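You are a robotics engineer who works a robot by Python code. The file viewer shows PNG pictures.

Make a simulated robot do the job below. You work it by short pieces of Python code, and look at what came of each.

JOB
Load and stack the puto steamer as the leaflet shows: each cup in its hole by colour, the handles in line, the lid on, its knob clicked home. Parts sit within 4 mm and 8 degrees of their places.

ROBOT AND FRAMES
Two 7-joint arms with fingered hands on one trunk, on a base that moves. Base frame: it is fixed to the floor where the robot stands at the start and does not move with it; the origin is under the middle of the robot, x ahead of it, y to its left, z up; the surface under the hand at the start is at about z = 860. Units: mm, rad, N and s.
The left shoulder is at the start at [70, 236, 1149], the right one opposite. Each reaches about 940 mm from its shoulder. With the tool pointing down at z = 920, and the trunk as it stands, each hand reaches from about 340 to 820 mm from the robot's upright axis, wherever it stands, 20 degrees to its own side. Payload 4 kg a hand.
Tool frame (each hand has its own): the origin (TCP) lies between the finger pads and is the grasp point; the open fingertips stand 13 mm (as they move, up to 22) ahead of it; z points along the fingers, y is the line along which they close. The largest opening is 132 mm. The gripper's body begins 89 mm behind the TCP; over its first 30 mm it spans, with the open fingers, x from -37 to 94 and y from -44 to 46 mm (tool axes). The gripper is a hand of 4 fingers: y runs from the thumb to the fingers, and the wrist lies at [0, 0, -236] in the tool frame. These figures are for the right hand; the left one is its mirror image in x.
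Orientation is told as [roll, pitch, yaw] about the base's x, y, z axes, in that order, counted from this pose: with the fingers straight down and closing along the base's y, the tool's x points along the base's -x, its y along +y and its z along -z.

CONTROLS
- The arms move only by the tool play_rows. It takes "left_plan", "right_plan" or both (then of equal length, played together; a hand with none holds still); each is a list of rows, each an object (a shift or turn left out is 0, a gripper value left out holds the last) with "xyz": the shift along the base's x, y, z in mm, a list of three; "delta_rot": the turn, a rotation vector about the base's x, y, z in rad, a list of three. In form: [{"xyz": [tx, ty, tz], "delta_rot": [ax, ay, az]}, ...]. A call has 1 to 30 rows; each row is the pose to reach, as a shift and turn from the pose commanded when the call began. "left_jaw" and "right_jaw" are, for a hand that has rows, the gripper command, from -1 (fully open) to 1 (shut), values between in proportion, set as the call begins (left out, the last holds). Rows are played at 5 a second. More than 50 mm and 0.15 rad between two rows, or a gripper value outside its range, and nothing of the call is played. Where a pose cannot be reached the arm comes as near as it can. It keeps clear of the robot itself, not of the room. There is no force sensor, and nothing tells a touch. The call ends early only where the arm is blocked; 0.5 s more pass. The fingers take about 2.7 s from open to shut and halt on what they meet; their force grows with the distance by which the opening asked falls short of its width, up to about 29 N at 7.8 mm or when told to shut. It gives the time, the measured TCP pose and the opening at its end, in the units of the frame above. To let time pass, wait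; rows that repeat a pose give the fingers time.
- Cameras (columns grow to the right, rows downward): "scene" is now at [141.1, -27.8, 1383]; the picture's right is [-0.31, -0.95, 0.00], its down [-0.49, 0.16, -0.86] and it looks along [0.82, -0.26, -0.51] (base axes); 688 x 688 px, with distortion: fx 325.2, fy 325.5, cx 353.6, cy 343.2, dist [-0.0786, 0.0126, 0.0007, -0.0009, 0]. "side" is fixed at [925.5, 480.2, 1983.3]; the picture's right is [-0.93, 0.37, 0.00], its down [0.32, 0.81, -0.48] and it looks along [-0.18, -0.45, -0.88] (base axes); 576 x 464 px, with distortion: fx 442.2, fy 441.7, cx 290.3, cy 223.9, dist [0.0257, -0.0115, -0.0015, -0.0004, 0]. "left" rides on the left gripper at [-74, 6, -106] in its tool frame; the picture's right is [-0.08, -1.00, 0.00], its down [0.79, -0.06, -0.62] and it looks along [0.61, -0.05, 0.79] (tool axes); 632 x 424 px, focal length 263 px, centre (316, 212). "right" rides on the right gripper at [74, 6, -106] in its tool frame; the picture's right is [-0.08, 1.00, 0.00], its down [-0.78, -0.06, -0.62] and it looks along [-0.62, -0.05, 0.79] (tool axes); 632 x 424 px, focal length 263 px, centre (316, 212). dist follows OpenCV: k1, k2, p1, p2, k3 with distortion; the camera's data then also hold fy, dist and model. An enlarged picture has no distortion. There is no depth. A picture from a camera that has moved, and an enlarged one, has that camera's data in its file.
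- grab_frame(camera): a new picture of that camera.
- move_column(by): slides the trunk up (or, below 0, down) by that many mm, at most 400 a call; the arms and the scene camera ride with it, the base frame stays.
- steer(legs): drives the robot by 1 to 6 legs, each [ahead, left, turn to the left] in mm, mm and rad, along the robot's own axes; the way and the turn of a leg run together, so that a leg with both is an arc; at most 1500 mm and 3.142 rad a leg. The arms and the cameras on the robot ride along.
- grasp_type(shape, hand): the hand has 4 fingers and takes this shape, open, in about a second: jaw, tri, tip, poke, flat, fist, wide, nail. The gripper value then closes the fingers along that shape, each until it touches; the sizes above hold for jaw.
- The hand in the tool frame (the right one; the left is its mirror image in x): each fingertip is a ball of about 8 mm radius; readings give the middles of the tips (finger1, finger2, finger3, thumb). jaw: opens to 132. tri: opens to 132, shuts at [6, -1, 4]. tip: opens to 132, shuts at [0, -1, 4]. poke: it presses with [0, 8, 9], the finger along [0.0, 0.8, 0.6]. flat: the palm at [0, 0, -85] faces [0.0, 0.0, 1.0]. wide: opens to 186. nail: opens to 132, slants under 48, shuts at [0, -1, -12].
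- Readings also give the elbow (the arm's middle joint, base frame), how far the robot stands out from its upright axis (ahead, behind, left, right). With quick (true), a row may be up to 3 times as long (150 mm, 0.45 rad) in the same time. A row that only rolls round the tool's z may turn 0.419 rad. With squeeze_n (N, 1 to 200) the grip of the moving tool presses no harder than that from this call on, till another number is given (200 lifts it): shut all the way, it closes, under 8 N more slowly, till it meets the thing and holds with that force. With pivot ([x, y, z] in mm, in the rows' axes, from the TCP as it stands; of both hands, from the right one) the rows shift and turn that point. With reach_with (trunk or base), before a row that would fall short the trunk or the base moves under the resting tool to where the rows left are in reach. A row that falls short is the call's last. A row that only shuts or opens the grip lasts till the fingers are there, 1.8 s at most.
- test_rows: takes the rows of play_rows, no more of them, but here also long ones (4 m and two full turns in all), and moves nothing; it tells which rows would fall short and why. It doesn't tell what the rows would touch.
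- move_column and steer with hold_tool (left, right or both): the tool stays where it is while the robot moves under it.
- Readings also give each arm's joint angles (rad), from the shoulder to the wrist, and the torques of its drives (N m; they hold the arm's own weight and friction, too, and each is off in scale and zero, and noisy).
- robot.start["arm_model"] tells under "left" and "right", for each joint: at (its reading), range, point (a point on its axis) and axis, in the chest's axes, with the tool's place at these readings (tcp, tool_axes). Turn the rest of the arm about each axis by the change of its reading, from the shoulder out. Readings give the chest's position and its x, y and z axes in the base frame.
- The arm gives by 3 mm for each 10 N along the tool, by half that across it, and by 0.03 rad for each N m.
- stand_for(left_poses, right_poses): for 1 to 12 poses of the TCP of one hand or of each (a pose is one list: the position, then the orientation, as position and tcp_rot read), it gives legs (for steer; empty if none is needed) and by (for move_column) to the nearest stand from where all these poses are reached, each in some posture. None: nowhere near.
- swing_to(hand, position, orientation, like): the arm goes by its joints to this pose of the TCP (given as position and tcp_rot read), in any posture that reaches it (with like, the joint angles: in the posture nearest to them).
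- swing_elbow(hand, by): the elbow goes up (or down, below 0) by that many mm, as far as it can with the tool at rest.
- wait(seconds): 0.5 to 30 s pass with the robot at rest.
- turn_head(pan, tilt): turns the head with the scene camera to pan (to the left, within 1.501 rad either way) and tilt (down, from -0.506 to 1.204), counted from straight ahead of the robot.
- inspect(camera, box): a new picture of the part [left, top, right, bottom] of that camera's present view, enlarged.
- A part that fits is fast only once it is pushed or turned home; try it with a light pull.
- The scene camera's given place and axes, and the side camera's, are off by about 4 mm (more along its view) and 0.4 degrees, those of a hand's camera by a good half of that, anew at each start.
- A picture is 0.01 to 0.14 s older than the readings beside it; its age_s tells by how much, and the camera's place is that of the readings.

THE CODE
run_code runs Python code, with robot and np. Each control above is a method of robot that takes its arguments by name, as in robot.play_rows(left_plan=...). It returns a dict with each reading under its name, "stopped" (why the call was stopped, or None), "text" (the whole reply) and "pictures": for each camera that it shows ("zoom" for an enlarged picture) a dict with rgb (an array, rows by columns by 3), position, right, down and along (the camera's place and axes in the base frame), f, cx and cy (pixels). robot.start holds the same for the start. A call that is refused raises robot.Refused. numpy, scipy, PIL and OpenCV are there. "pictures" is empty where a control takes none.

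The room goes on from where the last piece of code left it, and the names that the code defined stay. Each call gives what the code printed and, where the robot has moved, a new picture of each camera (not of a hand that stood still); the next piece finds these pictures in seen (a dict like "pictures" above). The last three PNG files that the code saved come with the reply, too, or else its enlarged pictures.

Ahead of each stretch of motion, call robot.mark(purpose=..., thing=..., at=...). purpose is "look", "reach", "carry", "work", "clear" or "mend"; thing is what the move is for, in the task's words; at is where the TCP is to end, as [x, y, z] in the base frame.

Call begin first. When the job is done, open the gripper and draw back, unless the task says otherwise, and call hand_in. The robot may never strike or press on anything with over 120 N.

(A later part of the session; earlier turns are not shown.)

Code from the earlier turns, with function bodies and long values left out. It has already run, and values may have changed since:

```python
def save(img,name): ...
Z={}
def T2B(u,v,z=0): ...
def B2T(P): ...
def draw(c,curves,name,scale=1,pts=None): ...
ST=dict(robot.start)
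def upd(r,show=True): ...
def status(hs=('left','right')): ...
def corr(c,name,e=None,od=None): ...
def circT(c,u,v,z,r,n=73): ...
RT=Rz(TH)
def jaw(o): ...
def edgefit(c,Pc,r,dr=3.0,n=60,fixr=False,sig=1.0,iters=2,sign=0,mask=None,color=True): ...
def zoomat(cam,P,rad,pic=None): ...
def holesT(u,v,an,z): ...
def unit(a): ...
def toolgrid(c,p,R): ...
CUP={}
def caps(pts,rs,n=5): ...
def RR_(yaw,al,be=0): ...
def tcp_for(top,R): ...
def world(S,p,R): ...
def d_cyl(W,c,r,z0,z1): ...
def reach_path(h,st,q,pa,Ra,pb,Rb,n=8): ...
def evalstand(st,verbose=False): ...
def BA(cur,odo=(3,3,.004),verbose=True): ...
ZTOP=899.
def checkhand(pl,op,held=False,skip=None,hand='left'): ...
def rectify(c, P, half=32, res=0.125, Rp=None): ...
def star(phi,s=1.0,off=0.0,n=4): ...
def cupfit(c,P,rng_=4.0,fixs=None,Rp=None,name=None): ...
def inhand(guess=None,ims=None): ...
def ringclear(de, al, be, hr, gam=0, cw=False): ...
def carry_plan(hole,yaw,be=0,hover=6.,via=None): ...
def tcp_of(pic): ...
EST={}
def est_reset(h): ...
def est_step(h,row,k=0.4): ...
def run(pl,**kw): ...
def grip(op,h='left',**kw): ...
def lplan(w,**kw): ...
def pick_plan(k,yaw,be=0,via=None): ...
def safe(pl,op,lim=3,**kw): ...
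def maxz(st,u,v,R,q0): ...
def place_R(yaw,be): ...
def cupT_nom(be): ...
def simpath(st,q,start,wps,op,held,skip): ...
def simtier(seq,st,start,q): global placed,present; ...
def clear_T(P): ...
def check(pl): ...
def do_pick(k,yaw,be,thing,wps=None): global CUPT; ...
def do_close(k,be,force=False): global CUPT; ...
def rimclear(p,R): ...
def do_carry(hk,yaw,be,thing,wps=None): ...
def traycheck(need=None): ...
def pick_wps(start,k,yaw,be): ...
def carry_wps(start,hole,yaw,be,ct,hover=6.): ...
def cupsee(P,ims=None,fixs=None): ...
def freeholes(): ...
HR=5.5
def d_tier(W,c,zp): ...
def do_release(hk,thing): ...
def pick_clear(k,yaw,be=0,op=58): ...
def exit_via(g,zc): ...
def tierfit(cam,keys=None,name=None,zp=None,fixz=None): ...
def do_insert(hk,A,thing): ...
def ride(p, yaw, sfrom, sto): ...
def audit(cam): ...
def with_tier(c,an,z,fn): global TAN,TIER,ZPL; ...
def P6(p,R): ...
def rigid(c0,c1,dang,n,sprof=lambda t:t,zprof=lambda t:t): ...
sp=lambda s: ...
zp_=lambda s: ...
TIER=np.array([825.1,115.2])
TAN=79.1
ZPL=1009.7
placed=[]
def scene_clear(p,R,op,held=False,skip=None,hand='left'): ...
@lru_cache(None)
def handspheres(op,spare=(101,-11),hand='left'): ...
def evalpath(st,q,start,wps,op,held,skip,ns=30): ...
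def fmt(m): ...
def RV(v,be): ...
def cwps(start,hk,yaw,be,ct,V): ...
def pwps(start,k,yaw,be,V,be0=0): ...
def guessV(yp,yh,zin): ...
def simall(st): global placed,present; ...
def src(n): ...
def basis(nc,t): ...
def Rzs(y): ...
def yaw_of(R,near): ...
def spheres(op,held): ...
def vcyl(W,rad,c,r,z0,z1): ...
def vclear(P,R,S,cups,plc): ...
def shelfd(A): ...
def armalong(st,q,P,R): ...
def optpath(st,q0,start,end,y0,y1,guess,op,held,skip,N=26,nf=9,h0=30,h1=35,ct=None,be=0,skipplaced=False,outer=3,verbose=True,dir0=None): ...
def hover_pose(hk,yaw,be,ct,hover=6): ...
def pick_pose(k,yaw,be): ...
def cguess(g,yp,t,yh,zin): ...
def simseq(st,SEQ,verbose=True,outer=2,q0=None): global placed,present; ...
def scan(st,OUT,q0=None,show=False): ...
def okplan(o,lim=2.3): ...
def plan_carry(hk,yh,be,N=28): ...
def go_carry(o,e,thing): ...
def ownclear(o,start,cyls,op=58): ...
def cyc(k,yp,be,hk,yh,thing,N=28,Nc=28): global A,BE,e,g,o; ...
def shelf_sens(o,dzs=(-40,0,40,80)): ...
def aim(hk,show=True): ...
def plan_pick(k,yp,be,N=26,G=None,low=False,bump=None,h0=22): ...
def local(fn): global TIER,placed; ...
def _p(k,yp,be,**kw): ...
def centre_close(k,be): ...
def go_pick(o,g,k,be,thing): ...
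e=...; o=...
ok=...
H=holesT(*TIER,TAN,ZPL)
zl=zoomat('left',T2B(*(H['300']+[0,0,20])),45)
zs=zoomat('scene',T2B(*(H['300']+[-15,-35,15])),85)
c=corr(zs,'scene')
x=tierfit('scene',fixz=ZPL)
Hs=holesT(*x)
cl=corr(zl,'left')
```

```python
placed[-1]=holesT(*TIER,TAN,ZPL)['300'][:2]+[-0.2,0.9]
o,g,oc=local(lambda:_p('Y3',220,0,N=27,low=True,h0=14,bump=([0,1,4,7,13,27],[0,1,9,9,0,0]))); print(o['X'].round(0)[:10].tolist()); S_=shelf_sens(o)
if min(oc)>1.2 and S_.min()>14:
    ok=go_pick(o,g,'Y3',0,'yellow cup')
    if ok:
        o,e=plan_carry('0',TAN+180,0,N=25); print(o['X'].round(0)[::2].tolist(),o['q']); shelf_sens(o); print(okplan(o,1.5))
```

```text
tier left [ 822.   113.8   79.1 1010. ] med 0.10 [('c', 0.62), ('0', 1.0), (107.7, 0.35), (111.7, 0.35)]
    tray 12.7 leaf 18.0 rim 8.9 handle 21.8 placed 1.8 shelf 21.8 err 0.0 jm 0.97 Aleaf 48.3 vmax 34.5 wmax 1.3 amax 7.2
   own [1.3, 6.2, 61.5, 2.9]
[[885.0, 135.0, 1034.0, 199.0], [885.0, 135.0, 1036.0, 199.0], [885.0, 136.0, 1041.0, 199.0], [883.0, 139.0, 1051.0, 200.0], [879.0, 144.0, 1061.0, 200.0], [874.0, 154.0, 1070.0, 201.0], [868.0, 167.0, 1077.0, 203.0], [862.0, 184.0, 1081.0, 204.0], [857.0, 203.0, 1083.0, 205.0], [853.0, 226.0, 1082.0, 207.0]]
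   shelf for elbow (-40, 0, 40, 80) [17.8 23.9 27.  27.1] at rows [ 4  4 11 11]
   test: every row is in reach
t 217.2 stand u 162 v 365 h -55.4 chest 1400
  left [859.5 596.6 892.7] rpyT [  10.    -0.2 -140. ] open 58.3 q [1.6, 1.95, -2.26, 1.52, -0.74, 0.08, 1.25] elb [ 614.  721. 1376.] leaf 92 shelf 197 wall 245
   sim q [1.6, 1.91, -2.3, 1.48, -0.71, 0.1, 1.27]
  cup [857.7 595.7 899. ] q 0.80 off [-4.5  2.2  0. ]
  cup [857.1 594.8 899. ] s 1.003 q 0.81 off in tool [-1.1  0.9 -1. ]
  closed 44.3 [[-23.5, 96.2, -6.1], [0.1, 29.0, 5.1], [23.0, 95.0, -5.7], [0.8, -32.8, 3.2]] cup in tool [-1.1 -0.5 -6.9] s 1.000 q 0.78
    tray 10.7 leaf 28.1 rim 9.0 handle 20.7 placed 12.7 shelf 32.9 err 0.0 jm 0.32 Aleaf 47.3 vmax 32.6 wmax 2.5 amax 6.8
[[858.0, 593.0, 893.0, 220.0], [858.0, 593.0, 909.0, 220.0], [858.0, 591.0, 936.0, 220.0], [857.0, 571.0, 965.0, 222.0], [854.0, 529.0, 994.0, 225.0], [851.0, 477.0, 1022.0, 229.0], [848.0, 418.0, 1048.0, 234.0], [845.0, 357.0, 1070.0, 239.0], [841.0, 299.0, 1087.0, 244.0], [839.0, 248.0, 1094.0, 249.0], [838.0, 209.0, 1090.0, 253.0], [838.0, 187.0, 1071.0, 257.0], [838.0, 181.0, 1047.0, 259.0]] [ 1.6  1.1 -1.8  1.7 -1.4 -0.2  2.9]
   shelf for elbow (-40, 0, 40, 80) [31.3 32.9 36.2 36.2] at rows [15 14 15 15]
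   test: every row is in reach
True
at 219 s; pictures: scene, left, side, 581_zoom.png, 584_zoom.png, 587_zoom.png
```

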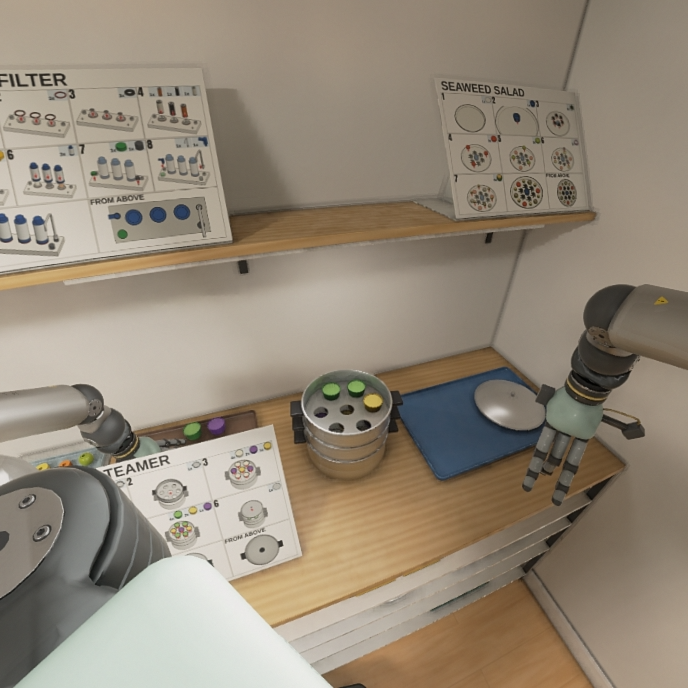

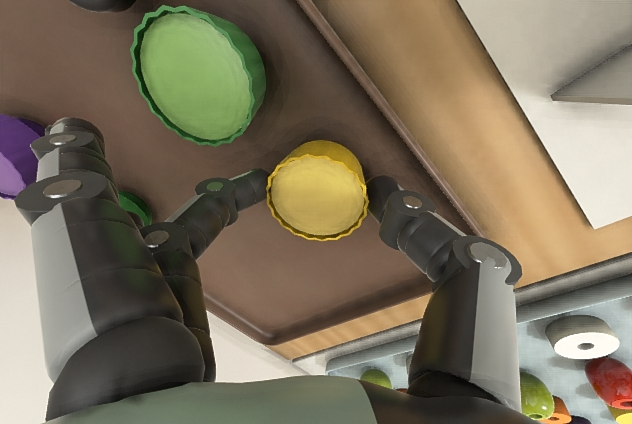

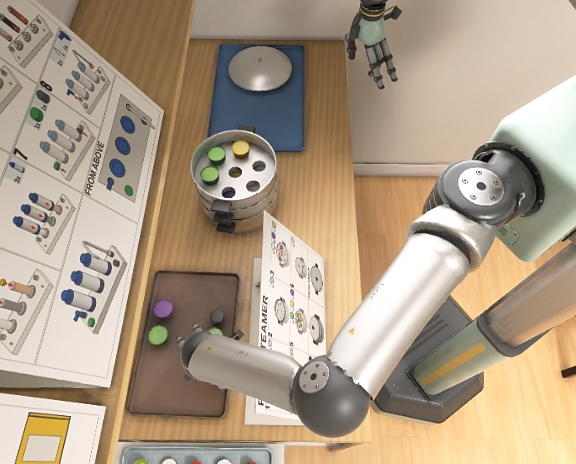

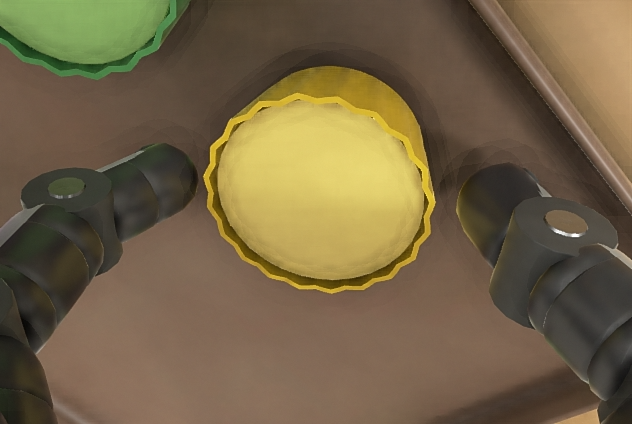

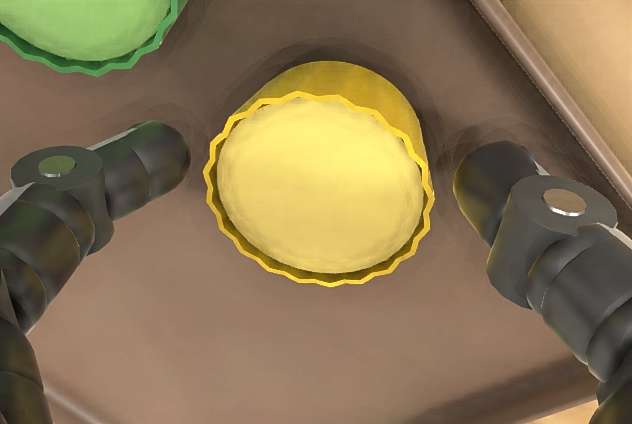

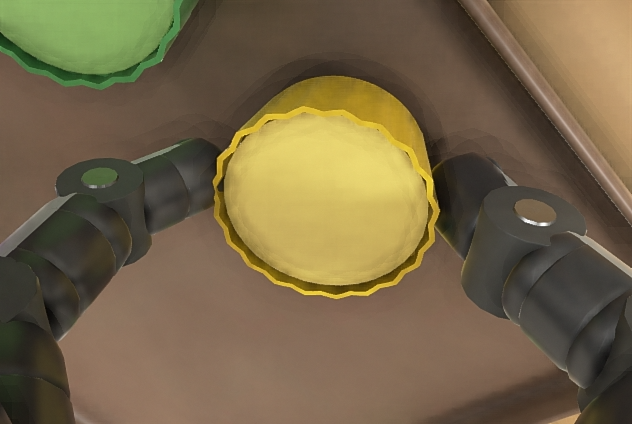

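```python
pic=robot.grab_frame(camera='left')['pictures']['left']; c=corr(pic,'left')
P,s,q=cupfit(c,[*CUP['G2'],ZTOP],fixs=1.002); print('G2 seen',P[:2]-CUP['G2'],q, 'EST-meas',EST['left'][0]-tcp_of(pic)[0]); G2SEEN=P[:2].copy()
ok=go_carry(o,e,'yellow cup'); BE=0
if ok:
    A=aim('0'); print(A)
    if A[0] and ST['left_opening']<46:
        ok=do_insert('0',A,'yellow cup'); print(ok); traycheck()
```

```text
G2 seen [-2.  -2.3] 0.5984114485776428 EST-meas [ 0.1 -2.8  0.9]
   test: every row is in reach
t 224.7 stand u 162 v 365 h -55.4 chest 1404
  left [ 838.4  182.  1042.8] rpyT [  12.3    0.1 -101. ] open 43.1 q [1.7, 1.12, -1.9, 1.71, -1.31, -0.19, 2.92] elb [ 748.  470. 1415.] leaf 184 shelf 104 wall 288
   sim q [1.58, 1.12, -1.75, 1.66, -1.35, -0.21, 2.88] tips [[-22.5, 89.3, -2.1], [0.1, 29.0, 5.1], [22.3, 87.7, -2.1], [-0.8, -30.6, 4.0]]
  cup [ 838.1  182.  1048.6] in tool [-1.2 -0.  -6.5] s 0.997 q 0.54
   tier left [ 823.   112.4   79.2 1009.2] med 0.09 [('c', 0.56), ('0', 0.5), ('60', 0.99), (107.7, 0.27), (111.7, 0.33)]
  correction [-4.1 -4.6] dz -9.9 clear rim/plate/cups [[3.7, 3.5, 9.6], [3.2, 3.2, 9.0], [8.6, 2.3, 6.8]]
(np.False_, array([-4.1, -4.6]), np.float64(-9.919991893924134))
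at 225 s; pictures: scene, left, side, o1.png
```

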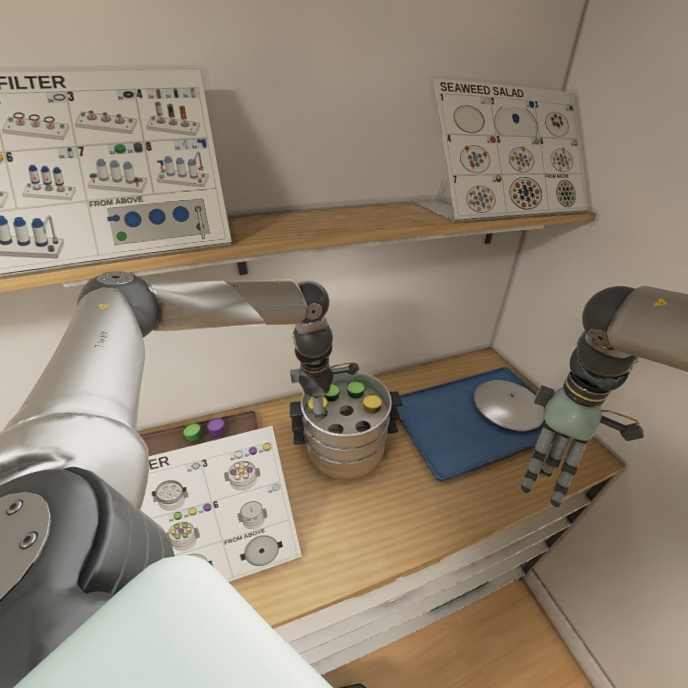

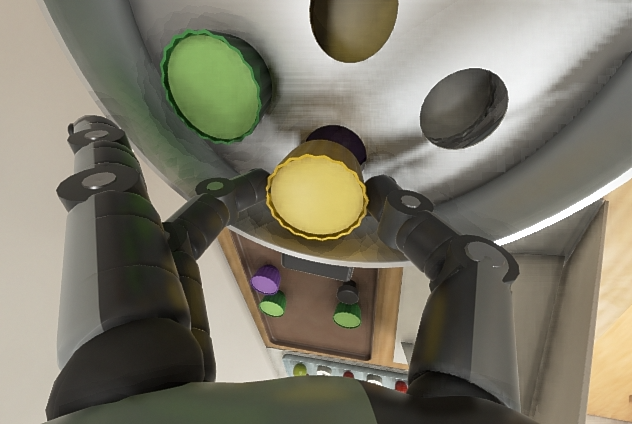

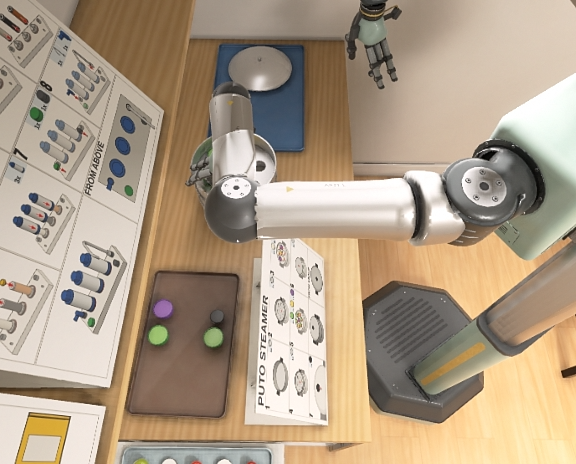

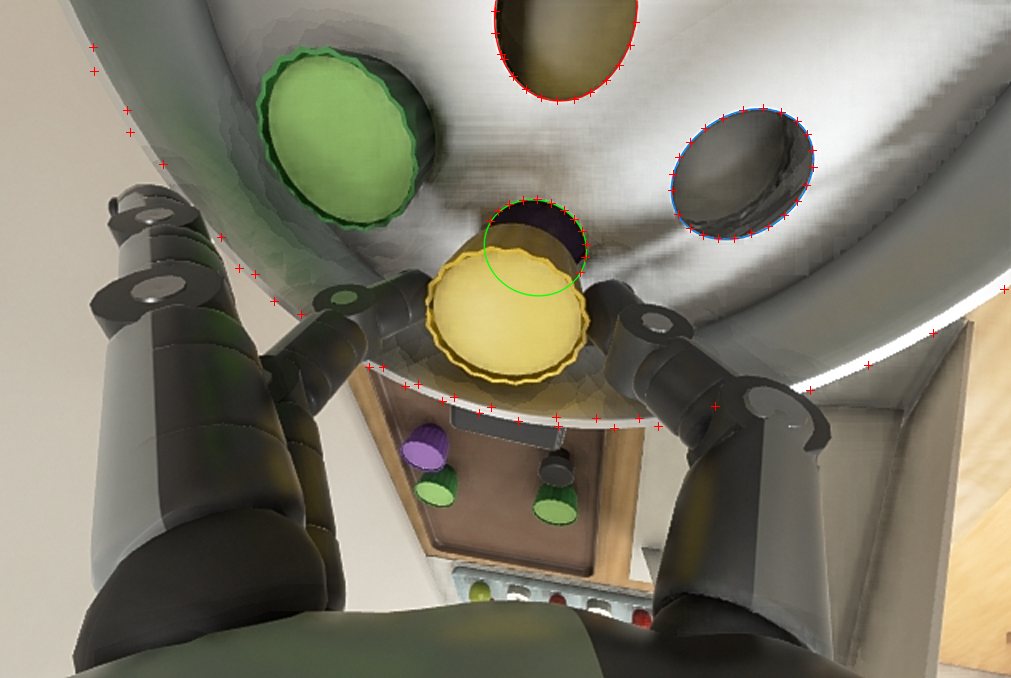

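```python
Z['lK2']=zoomat('left',T2B(856,472,880),55)
A=(True,A[1],A[2]); ok=do_insert('0',A,'yellow cup'); print(ok); traycheck(); save(Z['lK2']['rgb'],'o2.png')
```

```text
t 226.0 stand u 162 v 365 h -55.4 chest 1404
  left [ 835.9  176.7 1034.2] rpyT [  12.3    0.1 -101. ] open 43.0 q [1.67, 1.1, -1.9, 1.71, -1.29, -0.2, 2.93] elb [ 749.  463. 1411.] leaf 179 shelf 110 wall 293
  cup [ 832.7  176.9 1040.3] in tool [-1.2 -0.  -6.6] s 0.998 q 0.53
   tier left [ 822.   112.8   79.3 1010.7] med 0.12 [('c', 0.65), ('60', 0.99), (107.7, 0.2), (111.7, 0.27)]
  correction [0.2 0.8] dz -0.1 clear rim/plate/cups [[3.5, 3.5, 9.7], [3.0, 3.2, 9.0], [8.4, 2.2, 6.9]]
   tier left [ 822.2  112.8   79.3 1010.8] med 0.10 [('c', 0.65), ('60', 0.94), (107.7, 0.21), (111.7, 0.31)]
  seated: off [-1. -1.] s 0.995 q 0.72 height off -0.6
True
  tray: all in place
at 227 s; pictures: scene, left, side, o2.png
```

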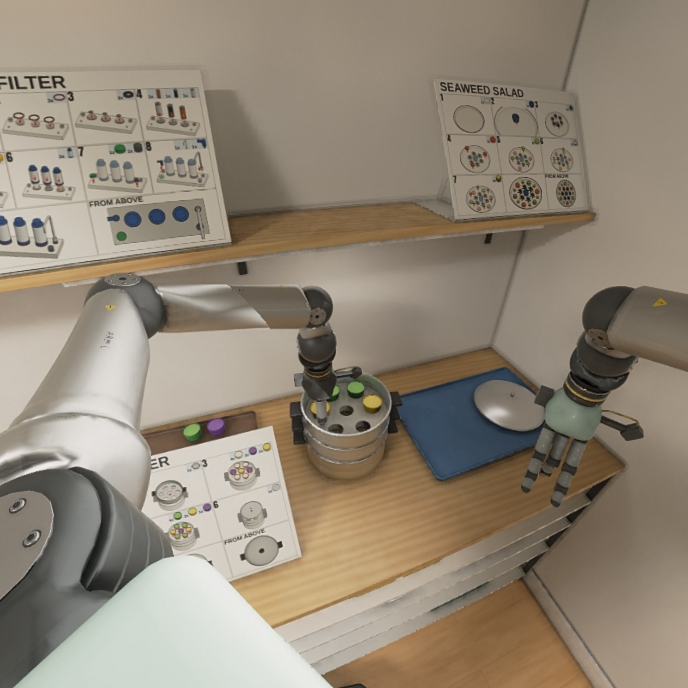

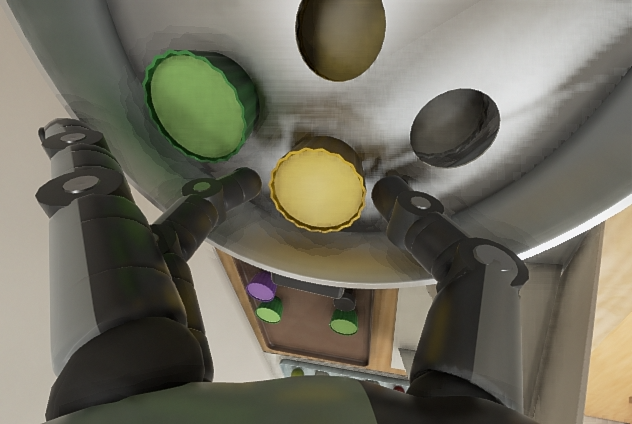

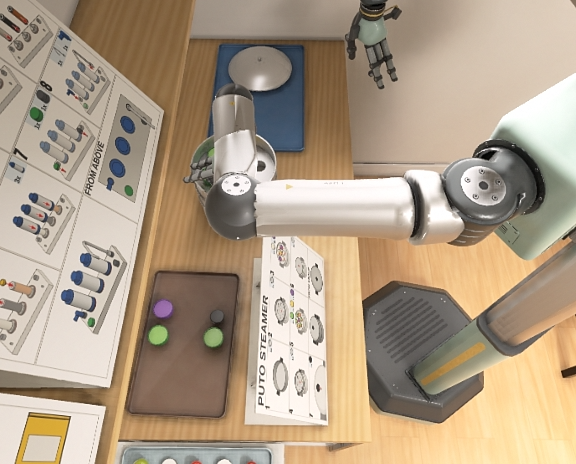

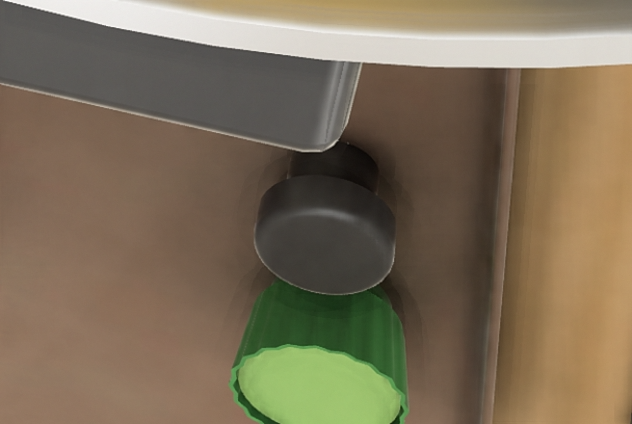

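```python
def insclear(hk,yaw,be,plc):
    global placed
    old=placed; placed=plc
    try:
        p,R=hover_pose(hk,yaw,be,cupT_nom(be),hover=HR+0.5-10); out=[]
        for op,sp in [(43,(87,-1)),(46,(94,-5.2)),(55,(102.5,-11.6))]:
            W=world(np.vstack(handspheres(op,sp)),p,R); out.append([*d_tier(W,TIER,ZPL),min([d_cyl(W,c,24.5,ZPL,ZPL+24) for c in plc])])
        return np.array(out).min(0).round(1)
    finally: placed=old
H=holesT(*TIER,TAN,ZPL); p4=[H[k][:2] for k in('180','240','300','0')]
for y in (139,195,199,203,207,211,259): print('c',y,insclear('c',y,8,p4))
p5=p4+[H['c'][:2]]
for y in (TAN+120,TAN+300,TAN-60): print('120',y,insclear('120',y,0,p5), '60',y-60, insclear('60',y-60,0,p5))
for y in (TAN+58,TAN+60,TAN+62,TAN+64): print('60 last',y,insclear('60',y,8,p5+[H['120'][:2]]))
for y in (TAN+118,TAN+120,TAN+122,TAN+124): print('120 last',y,insclear('120',y,8,p5+[H['60'][:2]]),insclear('120',y,0,p5+[H['60'][:2]]))
o,g,oc=local(lambda:_p('P1',137,8,N=28)); print(o['X'].round(0)[::2].tolist()); S_=shelf_sens(o); print(okplan(o,1.5))
```

```text
c 139 [ 6.1  3.3 -2. ]
c 195 [ 6.1  3.3 -0.2]
c 199 [6.1 3.3 2.4]
c 203 [6.1 3.3 4.9]
c 207 [6.1 3.3 3. ]
c 211 [6.1 3.3 1.4]
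c 259 [6.1 3.3 6.9]
120 199.1 [3.5 3.3 6.9] 60 139.1 [3.5 3.3 0.2]
120 379.1 [3.5 3.3 0.2] 60 319.1 [3.5 3.3 6.9]
120 19.099999999999994 [3.5 3.3 0.2] 60 -40.900000000000006 [3.5 3.3 6.9]
60 last 137.1 [4.4 3.3 1.1]
60 last 139.1 [3.7 3.3 2.4]
60 last 141.1 [2.3 3.3 3.8]
60 last 143.1 [1.  3.3 4.8]
120 last 197.1 [4.4 3.3 1.1] [ 2.4  3.3 -1. ]
120 last 199.1 [3.7 3.3 2.4] [3.5 3.3 0.2]
120 last 201.1 [2.3 3.3 3.8] [2.5 3.3 1.4]
120 last 203.1 [1.  3.3 4.8] [1.  3.3 2.7]
   tier left [ 822.2  112.8   79.3 1010.8] med 0.09 [('c', 0.65), ('60', 0.96), (107.7, 0.26), (111.7, 0.32)]
    tray 4.6 leaf 30.2 wall 32.3 rim 9.2 handle 20.1 placed 4.4 shelf 21.8 err 0.0 jm 0.28 vmax 25.2 wmax 7.6 amax 6.1
   own [1.2, 4.6, 60.7, 97.6, 3.0]
[[835.0, 177.0, 1034.0, 259.0], [834.0, 177.0, 1047.0, 259.0], [832.0, 180.0, 1067.0, 256.0], [832.0, 194.0, 1080.0, 248.0], [835.0, 220.0, 1083.0, 237.0], [842.0, 254.0, 1077.0, 223.0], [856.0, 291.0, 1064.0, 208.0], [877.0, 330.0, 1048.0, 193.0], [903.0, 368.0, 1029.0, 178.0], [932.0, 403.0, 1008.0, 164.0], [961.0, 432.0, 985.0, 152.0], [982.0, 452.0, 960.0, 142.0], [990.0, 459.0, 934.0, 138.0], [990.0, 459.0, 908.0, 137.0], [990.0, 459.0, 894.0, 137.0]]
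   shelf for elbow (-40, 0, 40, 80) [19.4 22.1 23.9 23.9] at rows [12 13 12 12]
   test: every row is in reach
True
at 227 s; pictures: scene, side
```

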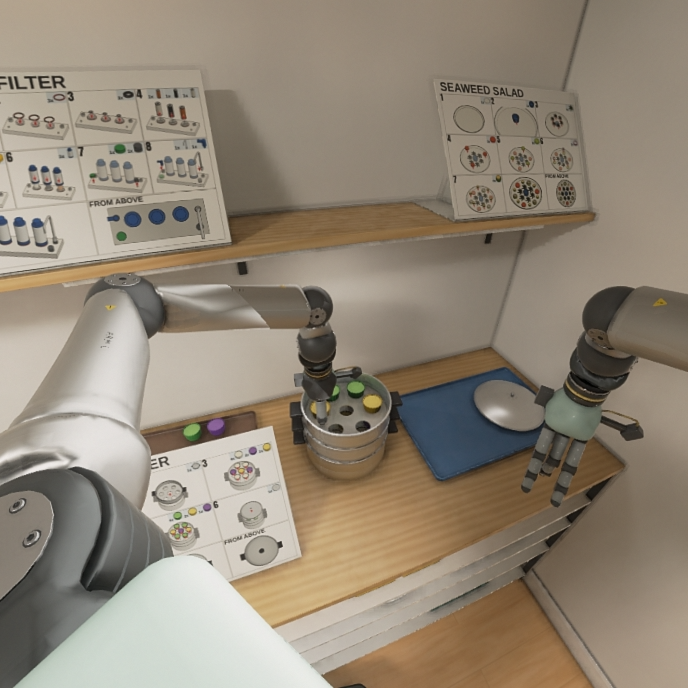

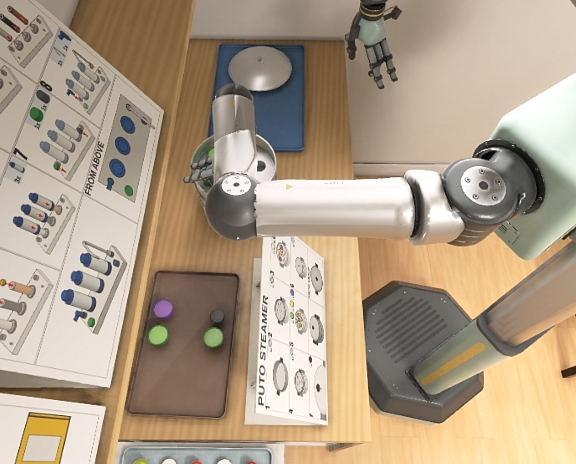

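```python
ok=go_pick(o,g,'P1',8,'purple cup')
if ok:
    o,e=plan_carry('c',203,8,N=26); print(o['X'].round(0)[::2].tolist(),o['q']); shelf_sens(o); print(okplan(o,1.5))
```

```text
test: every row is in reach
t 233.7 stand u 162 v 365 h -55.4 chest 1403
  left [988.  460.3 892.9] rpyT [ 10.1   8.  138.5] open 57.9 q [1.25, 1.31, -2.1, 0.84, -0.67, 0.62, 0.04] elb [ 730.  547. 1351.] leaf 176 shelf 134 wall 87
   sim q [1.25, 1.26, -2.17, 0.77, -0.62, 0.69, 0.08]
  cup [991.1 458.8 899. ] q 0.64 off [ 1.4  0.7 -1.6]
  cup [991.2 458.8 898.9] s 1.000 q 0.64 off in tool [ 1.5  0.7 -1.5]
  closed 43.9 [[-22.8, 93.9, -5.3], [1.0, 29.1, 5.4], [23.5, 94.5, -5.9], [0.1, -31.2, 2.7]] cup in tool [ 3.4 -0.2 -6.8] s 0.995 q 0.65
    tray 4.2 leaf 21.5 wall 34.9 rim 9.8 handle 12.9 placed 9.2 shelf 22.1 err 0.0 jm 0.90 vmax 29.2 wmax 4.4 amax 6.4
[[989.0, 460.0, 893.0, 137.0], [989.0, 460.0, 907.0, 137.0], [988.0, 459.0, 932.0, 137.0], [976.0, 448.0, 959.0, 141.0], [949.0, 422.0, 986.0, 147.0], [917.0, 387.0, 1013.0, 155.0], [884.0, 347.0, 1039.0, 164.0], [858.0, 302.0, 1063.0, 173.0], [839.0, 256.0, 1082.0, 181.0], [828.0, 210.0, 1089.0, 188.0], [823.0, 169.0, 1082.0, 194.0], [822.0, 136.0, 1070.0, 199.0], [823.0, 117.0, 1053.0, 202.0], [823.0, 114.0, 1042.0, 203.0]] [ 1.6  1.  -1.9  1.6 -1.2 -0.2  2. ]
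   shelf for elbow (-40, 0, 40, 80) [21.2 22.5 24.  27.3] at rows [12 12 13 14]
   test: every row is in reach
True
at 235 s; pictures: scene, left, side, 615_zoom.png, 617_zoom.png, 620_zoom.png
```

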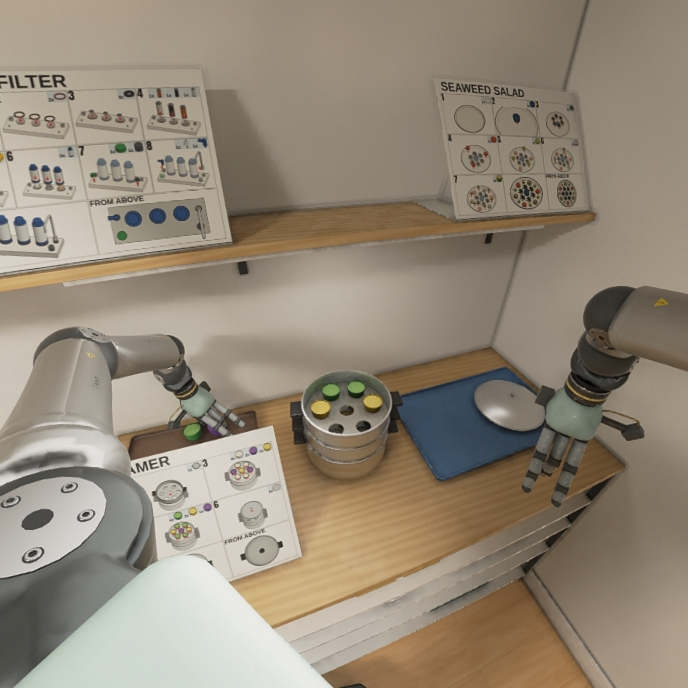

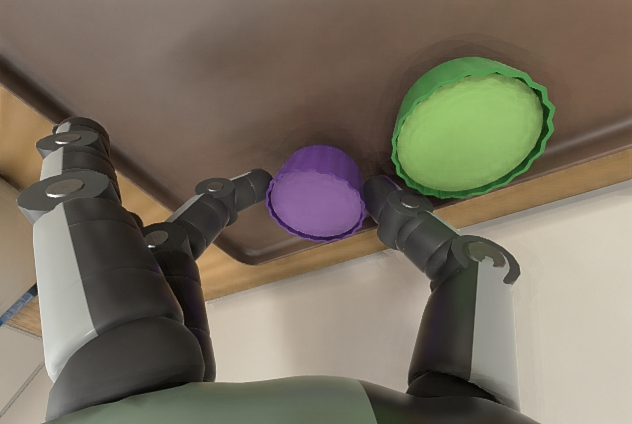

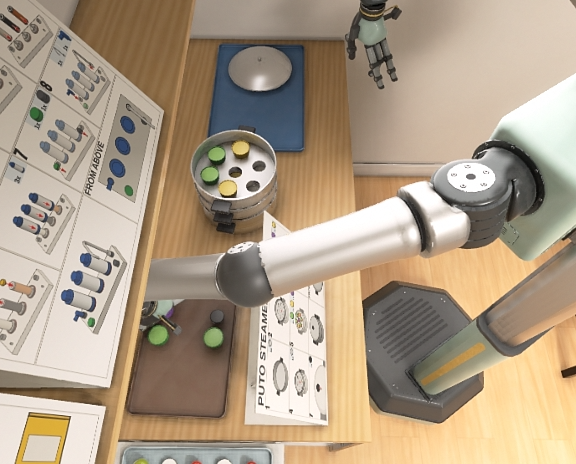

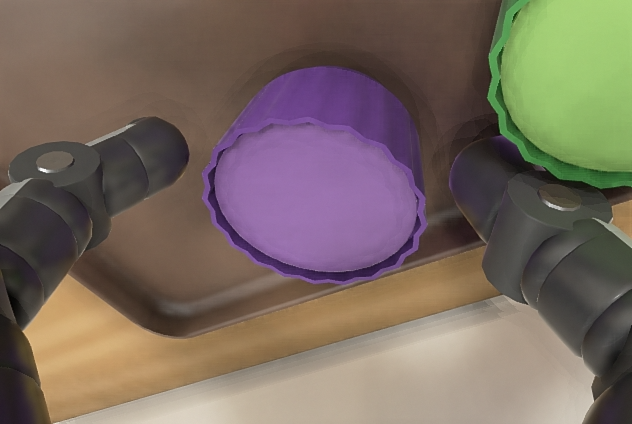

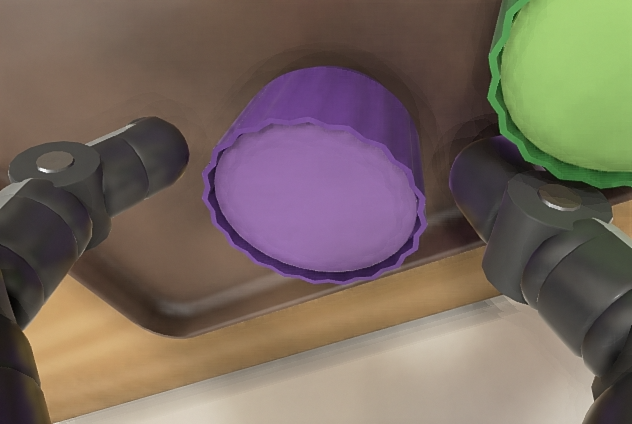

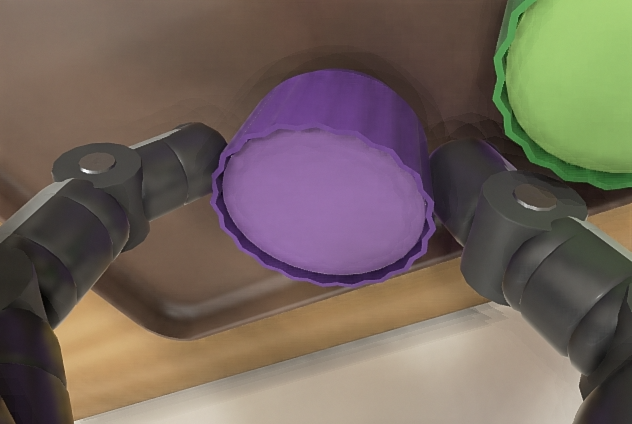

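```python
pic=robot.grab_frame(camera='left')['pictures']['left']; c=corr(pic,'left')
P,s,q=cupfit(c,[*CUP['G1'],ZTOP],fixs=1.002); print('G1 seen',P[:2]-CUP['G1'],q); G1SEEN=P[:2].copy()
def shifted(d,fn):
    global TIER,placed
    old=(TIER,placed); TIER=TIER+d; placed=[p+d for p in placed]
    try: return fn()
    finally: TIER,placed=old
o,e=shifted(np.array([-2.5,-1.3]),lambda:plan_carry('c',203,8,N=26))
ok=go_carry(o,e,'purple cup'); BE=8
if ok:
    A=aim('c'); print(A)
    if A[0] and ST['left_opening']<46:
        ok=do_insert('c',A,'purple cup'); print(ok); traycheck()
```

```text
G1 seen [-0.9 -1.1] 0.627091021217637
    tray 4.2 leaf 20.6 wall 34.9 rim 10.0 handle 13.9 placed 9.3 shelf 22.1 err 0.0 jm 0.90 vmax 29.8 wmax 4.4 amax 6.4
   test: every row is in reach
t 240.7 stand u 162 v 365 h -55.4 chest 1404
  left [ 821.5  111.5 1042.4] rpyT [  12.     7.9 -155.3] open 43.6 q [1.65, 1.01, -1.86, 1.66, -1.22, -0.2, 2.02] elb [ 747.  429. 1411.] leaf 208 shelf 118 wall 308
   sim q [1.65, 1.01, -1.87, 1.63, -1.21, -0.18, 2.0] tips [[-23.1, 86.6, -0.9], [1.0, 29.1, 5.4], [23.0, 87.0, -1.5], [0.1, -31.2, 2.7]]
  cup [ 824.7  115.4 1049. ] in tool [ 3.8 -0.2 -6.8] s 0.998 q 0.32
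  refit [ 824.7  115.4 1049. ] in tool [ 3.8 -0.3 -6.8] s 1.000 q 0.32
   tier left [ 821.8  114.1   79.2 1009.8] med 0.10 [('c', 0.47), ('60', 0.99), ('120', 0.58), (107.7, 0.29), (111.7, 0.23)]
  correction [-3.3 -0.4] dz -9.6 clear rim/plate/cups [[10.0, 3.1, 6.9], [4.4, 2.8, 6.6], [4.9, 1.9, 5.5]]
(np.True_, array([-3.3, -0.4]), np.float64(-9.616462436938264))
t 241.9 stand u 162 v 365 h -55.4 chest 1404
  left [ 817.   110.7 1031.9] rpyT [  12.     8.  -155.3] open 43.6 q [1.63, 1.01, -1.86, 1.67, -1.2, -0.21, 2.02] elb [ 747.  428. 1406.] leaf 200 shelf 121 wall 312
  cup [ 820.   114.9 1037.9] in tool [ 3.5 -0.  -6.8] s 0.999 q 0.44
  refit [ 820.   114.9 1037.9] in tool [ 3.5 -0.  -6.8] s 1.000 q 0.44
   tier left [ 821.2  114.    79.  1009. ] med 0.11 [('60', 1.0), ('120', 0.67), (107.7, 0.19), (111.7, 0.15)]
  correction [ 0.6 -0. ] dz 0.6 clear rim/plate/cups [[10.3, 3.1, 6.5], [4.7, 2.8, 6.2], [5.0, 1.9, 5.2]]
   tier left [ 821.2  114.    79.  1008.9] med 0.10 [('60', 0.99), ('120', 0.67), (107.7, 0.15), (111.7, 0.19)]
  seated: off [0.6 1.2] s 1.000 q 0.42 height off -0.0
True
  tray: all in place
at 244 s; pictures: scene, left, side, o1.png
```

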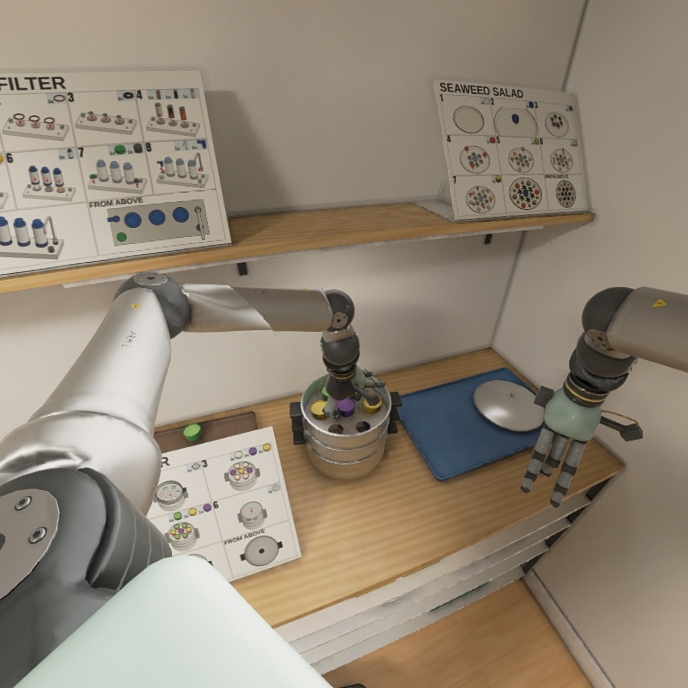

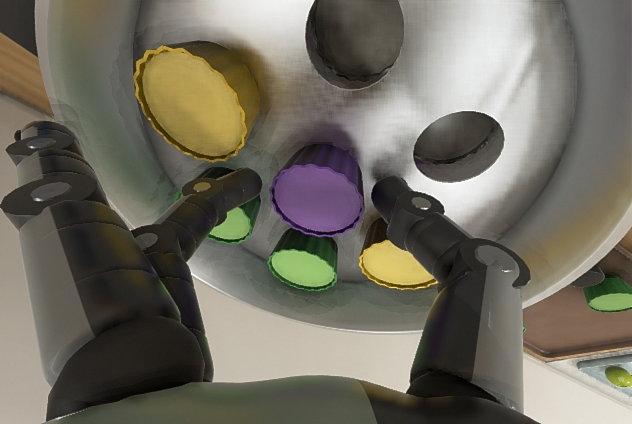

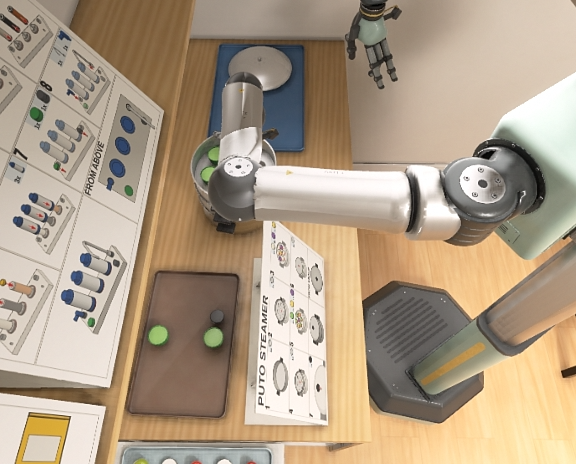

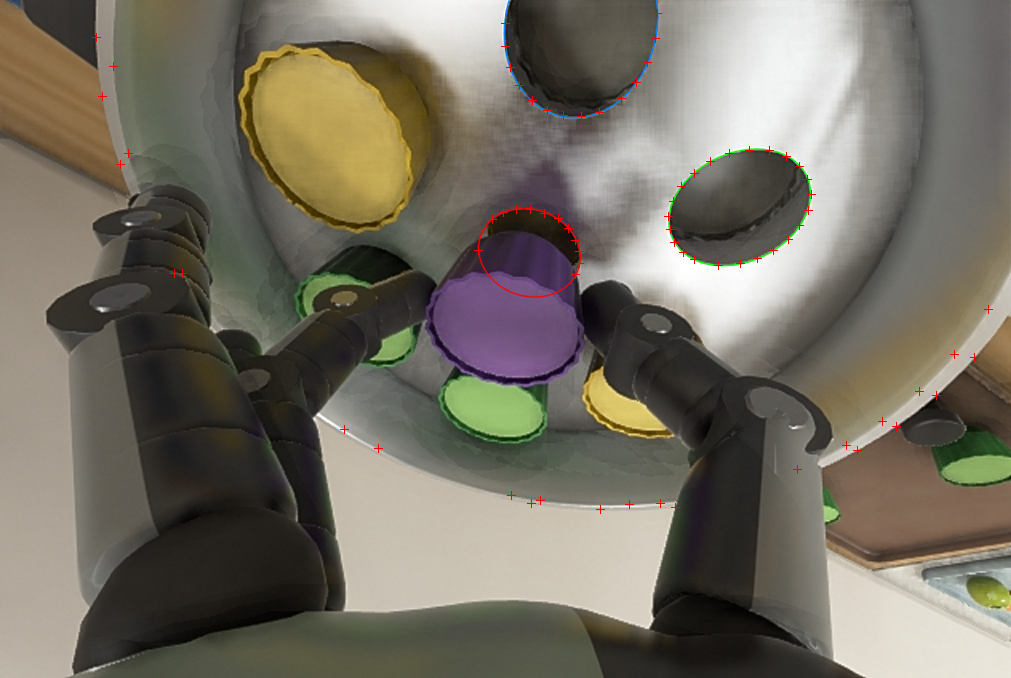

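```python
Z['siK3']=zoomat('side',T2B(856,472,885),40)
def up2(zp,f=1.6,gain=1.8):
    im=np.clip(zp['rgb'].astype(float)*gain,0,255).astype(np.uint8); return im
for nm,key in (('o1.png','lK2'),('o2.png','siK3'),('o3.png','lK1')):
    zp=Z[key]; cam='side' if key.startswith('si') else 'left'; c=dict(corr(zp,cam)); c['rgb']=up2(zp)
    K=(856.5,471.5)
    draw(c,[circT(c,*K,895,17),circT(c,*K,882,17),circT(c,*K,865.5,11)],nm,scale=1.5)
    print(key,B2T(c['position']))
```

```text
lK2 [ 808.1  114.1 1147.1]
siK3 [ 667.7  797.5 1981.7]
lK1 [883.7 524.4 998.1]
at 244 s; pictures: o1.png, o2.png, o3.png
```

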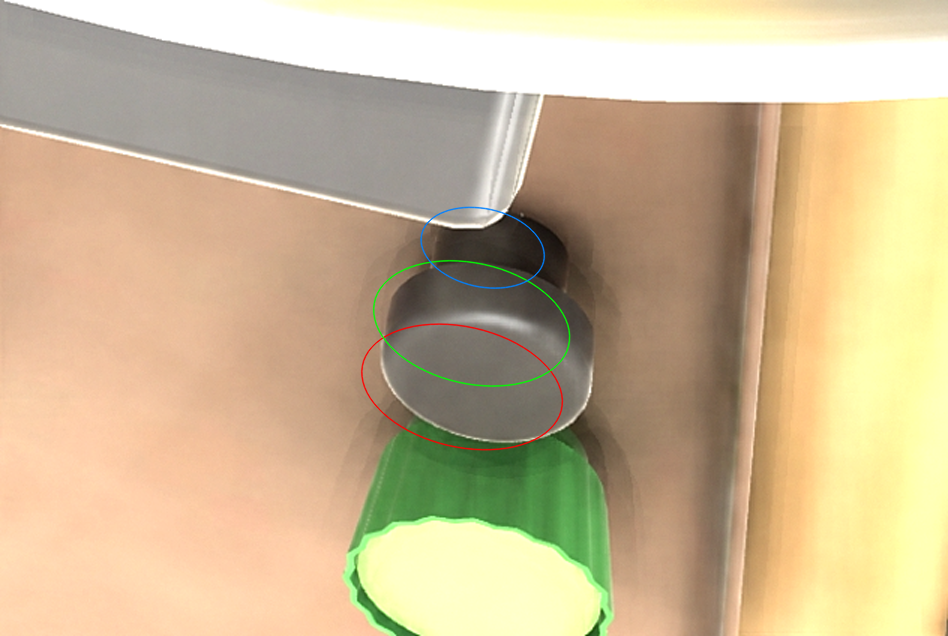

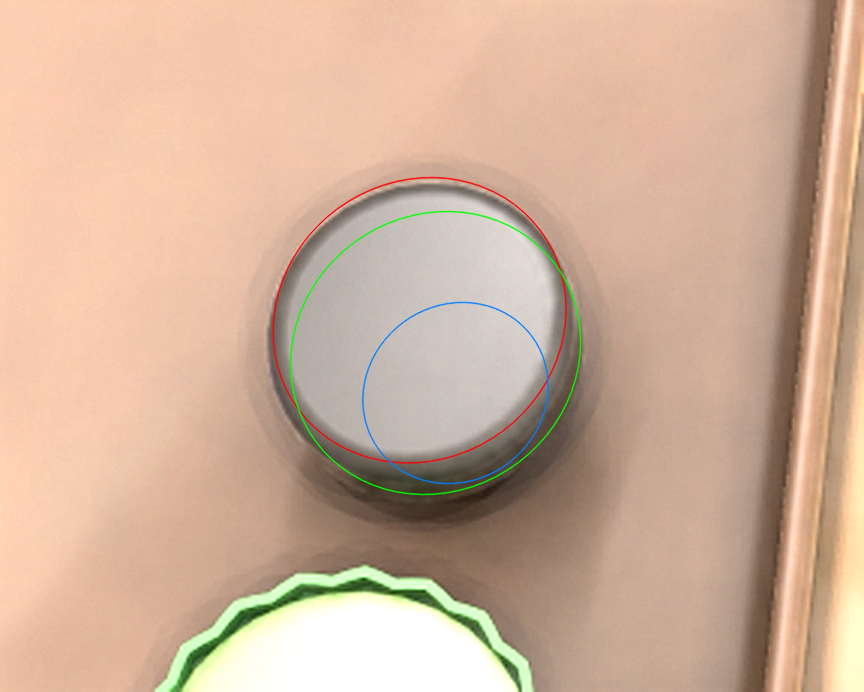

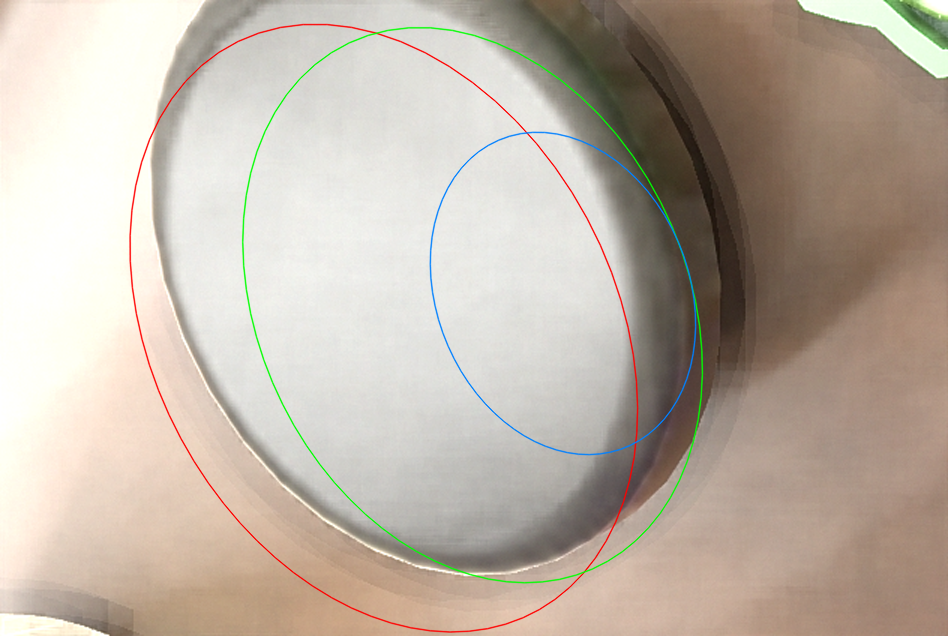

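```python
CUP0={k:v.copy() for k,v in CUP.items()}
def with_cup(k,c,fn):
    old=CUP[k]; CUP[k]=np.array(c)
    try: return fn()
    finally: CUP[k]=old
o,g,oc=with_cup('G2',G2SEEN,lambda:local(lambda:_p('G2',215,0,N=26,h0=26))); print(o['X'].round(0)[::2].tolist()); S_=shelf_sens(o)
if min(oc)>1.0 and S_.min()>14:
    ok=go_pick(o,g,'G2',0,'green cup')
    if ok:
        o,e=shifted(np.array([-3,-1.3]),lambda:plan_carry('120',TAN+120,0,N=27)); print(o['X'].round(0)[::2].tolist(),o['q']); shelf_sens(o); print(okplan(o,1.5))
```

```text
tier left [ 821.2  113.9   79.  1008.9] med 0.10 [('60', 0.99), ('120', 0.67), (107.7, 0.19), (111.7, 0.19)]
    tray 6.8 leaf 18.1 rim 4.6 handle 19.7 placed 4.2 shelf 36.5 err 0.0 jm 0.87 Aleaf 48.4 vmax 32.2 wmax 1.0 amax 9.0
   own [1.5, 7.4, 45.1, 8.0, 4.4, 3.0]
[[817.0, 111.0, 1032.0, 203.0], [816.0, 112.0, 1045.0, 203.0], [814.0, 116.0, 1064.0, 203.0], [816.0, 143.0, 1076.0, 204.0], [823.0, 196.0, 1081.0, 206.0], [833.0, 255.0, 1077.0, 207.0], [843.0, 317.0, 1065.0, 210.0], [852.0, 377.0, 1047.0, 211.0], [857.0, 433.0, 1023.0, 213.0], [858.0, 479.0, 995.0, 214.0], [857.0, 513.0, 965.0, 215.0], [856.0, 526.0, 936.0, 215.0], [856.0, 527.0, 909.0, 215.0], [856.0, 527.0, 894.0, 215.0]]
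   shelf for elbow (-40, 0, 40, 80) [33.4 36.6 38.1 42. ] at rows [12 11 11 10]
   test: every row is in reach
t 249.1 stand u 162 v 365 h -55.4 chest 1404
  left [856.3 527.5 892.6] rpyT [   9.9   -0.1 -145.3] open 57.8 q [1.62, 1.85, -2.28, 1.6, -0.74, 0.01, 1.32] elb [ 639.  699. 1379.] leaf 93 shelf 187 wall 245
   sim q [1.67, 1.83, -2.32, 1.57, -0.74, 0.02, 1.31]
  cup [854.5 526.8 899. ] q 0.45 off [-2.3  1.2 -0.4]
  cup [855.9 528.5 898.9] s 1.000 q 0.53 off in tool [-0.4 -0.4 -0.1]
  closed 44.4 [[-23.4, 94.1, -5.0], [-0.3, 29.2, 4.8], [22.6, 96.1, -5.9], [0.3, -31.9, 3.1]] cup in tool [-0.4 -0.8 -5.9] s 1.001 q 0.49
    tray 7.2 leaf 18.0 rim 9.2 handle 16.8 placed 14.0 shelf 31.9 err 0.0 jm 0.91 Aleaf 48.6 vmax 29.7 wmax 1.1 amax 5.9
[[856.0, 525.0, 894.0, 215.0], [856.0, 525.0, 906.0, 215.0], [856.0, 525.0, 930.0, 215.0], [856.0, 513.0, 958.0, 215.0], [857.0, 481.0, 987.0, 214.0], [855.0, 439.0, 1016.0, 213.0], [848.0, 390.0, 1042.0, 212.0], [836.0, 337.0, 1064.0, 210.0], [821.0, 282.0, 1080.0, 208.0], [804.0, 227.0, 1088.0, 206.0], [788.0, 177.0, 1086.0, 203.0], [774.0, 134.0, 1077.0, 202.0], [764.0, 103.0, 1063.0, 200.0], [761.0, 92.0, 1047.0, 199.0]] [ 1.6  1.  -1.8  1.7 -1.2 -0.1  2. ]
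   shelf for elbow (-40, 0, 40, 80) [28.2 32.  35.8 37.5] at rows [13 13 13 15]
   test: every row is in reach
True
at 251 s; pictures: scene, left, side, 649_zoom.png, 652_zoom.png, 655_zoom.png
```

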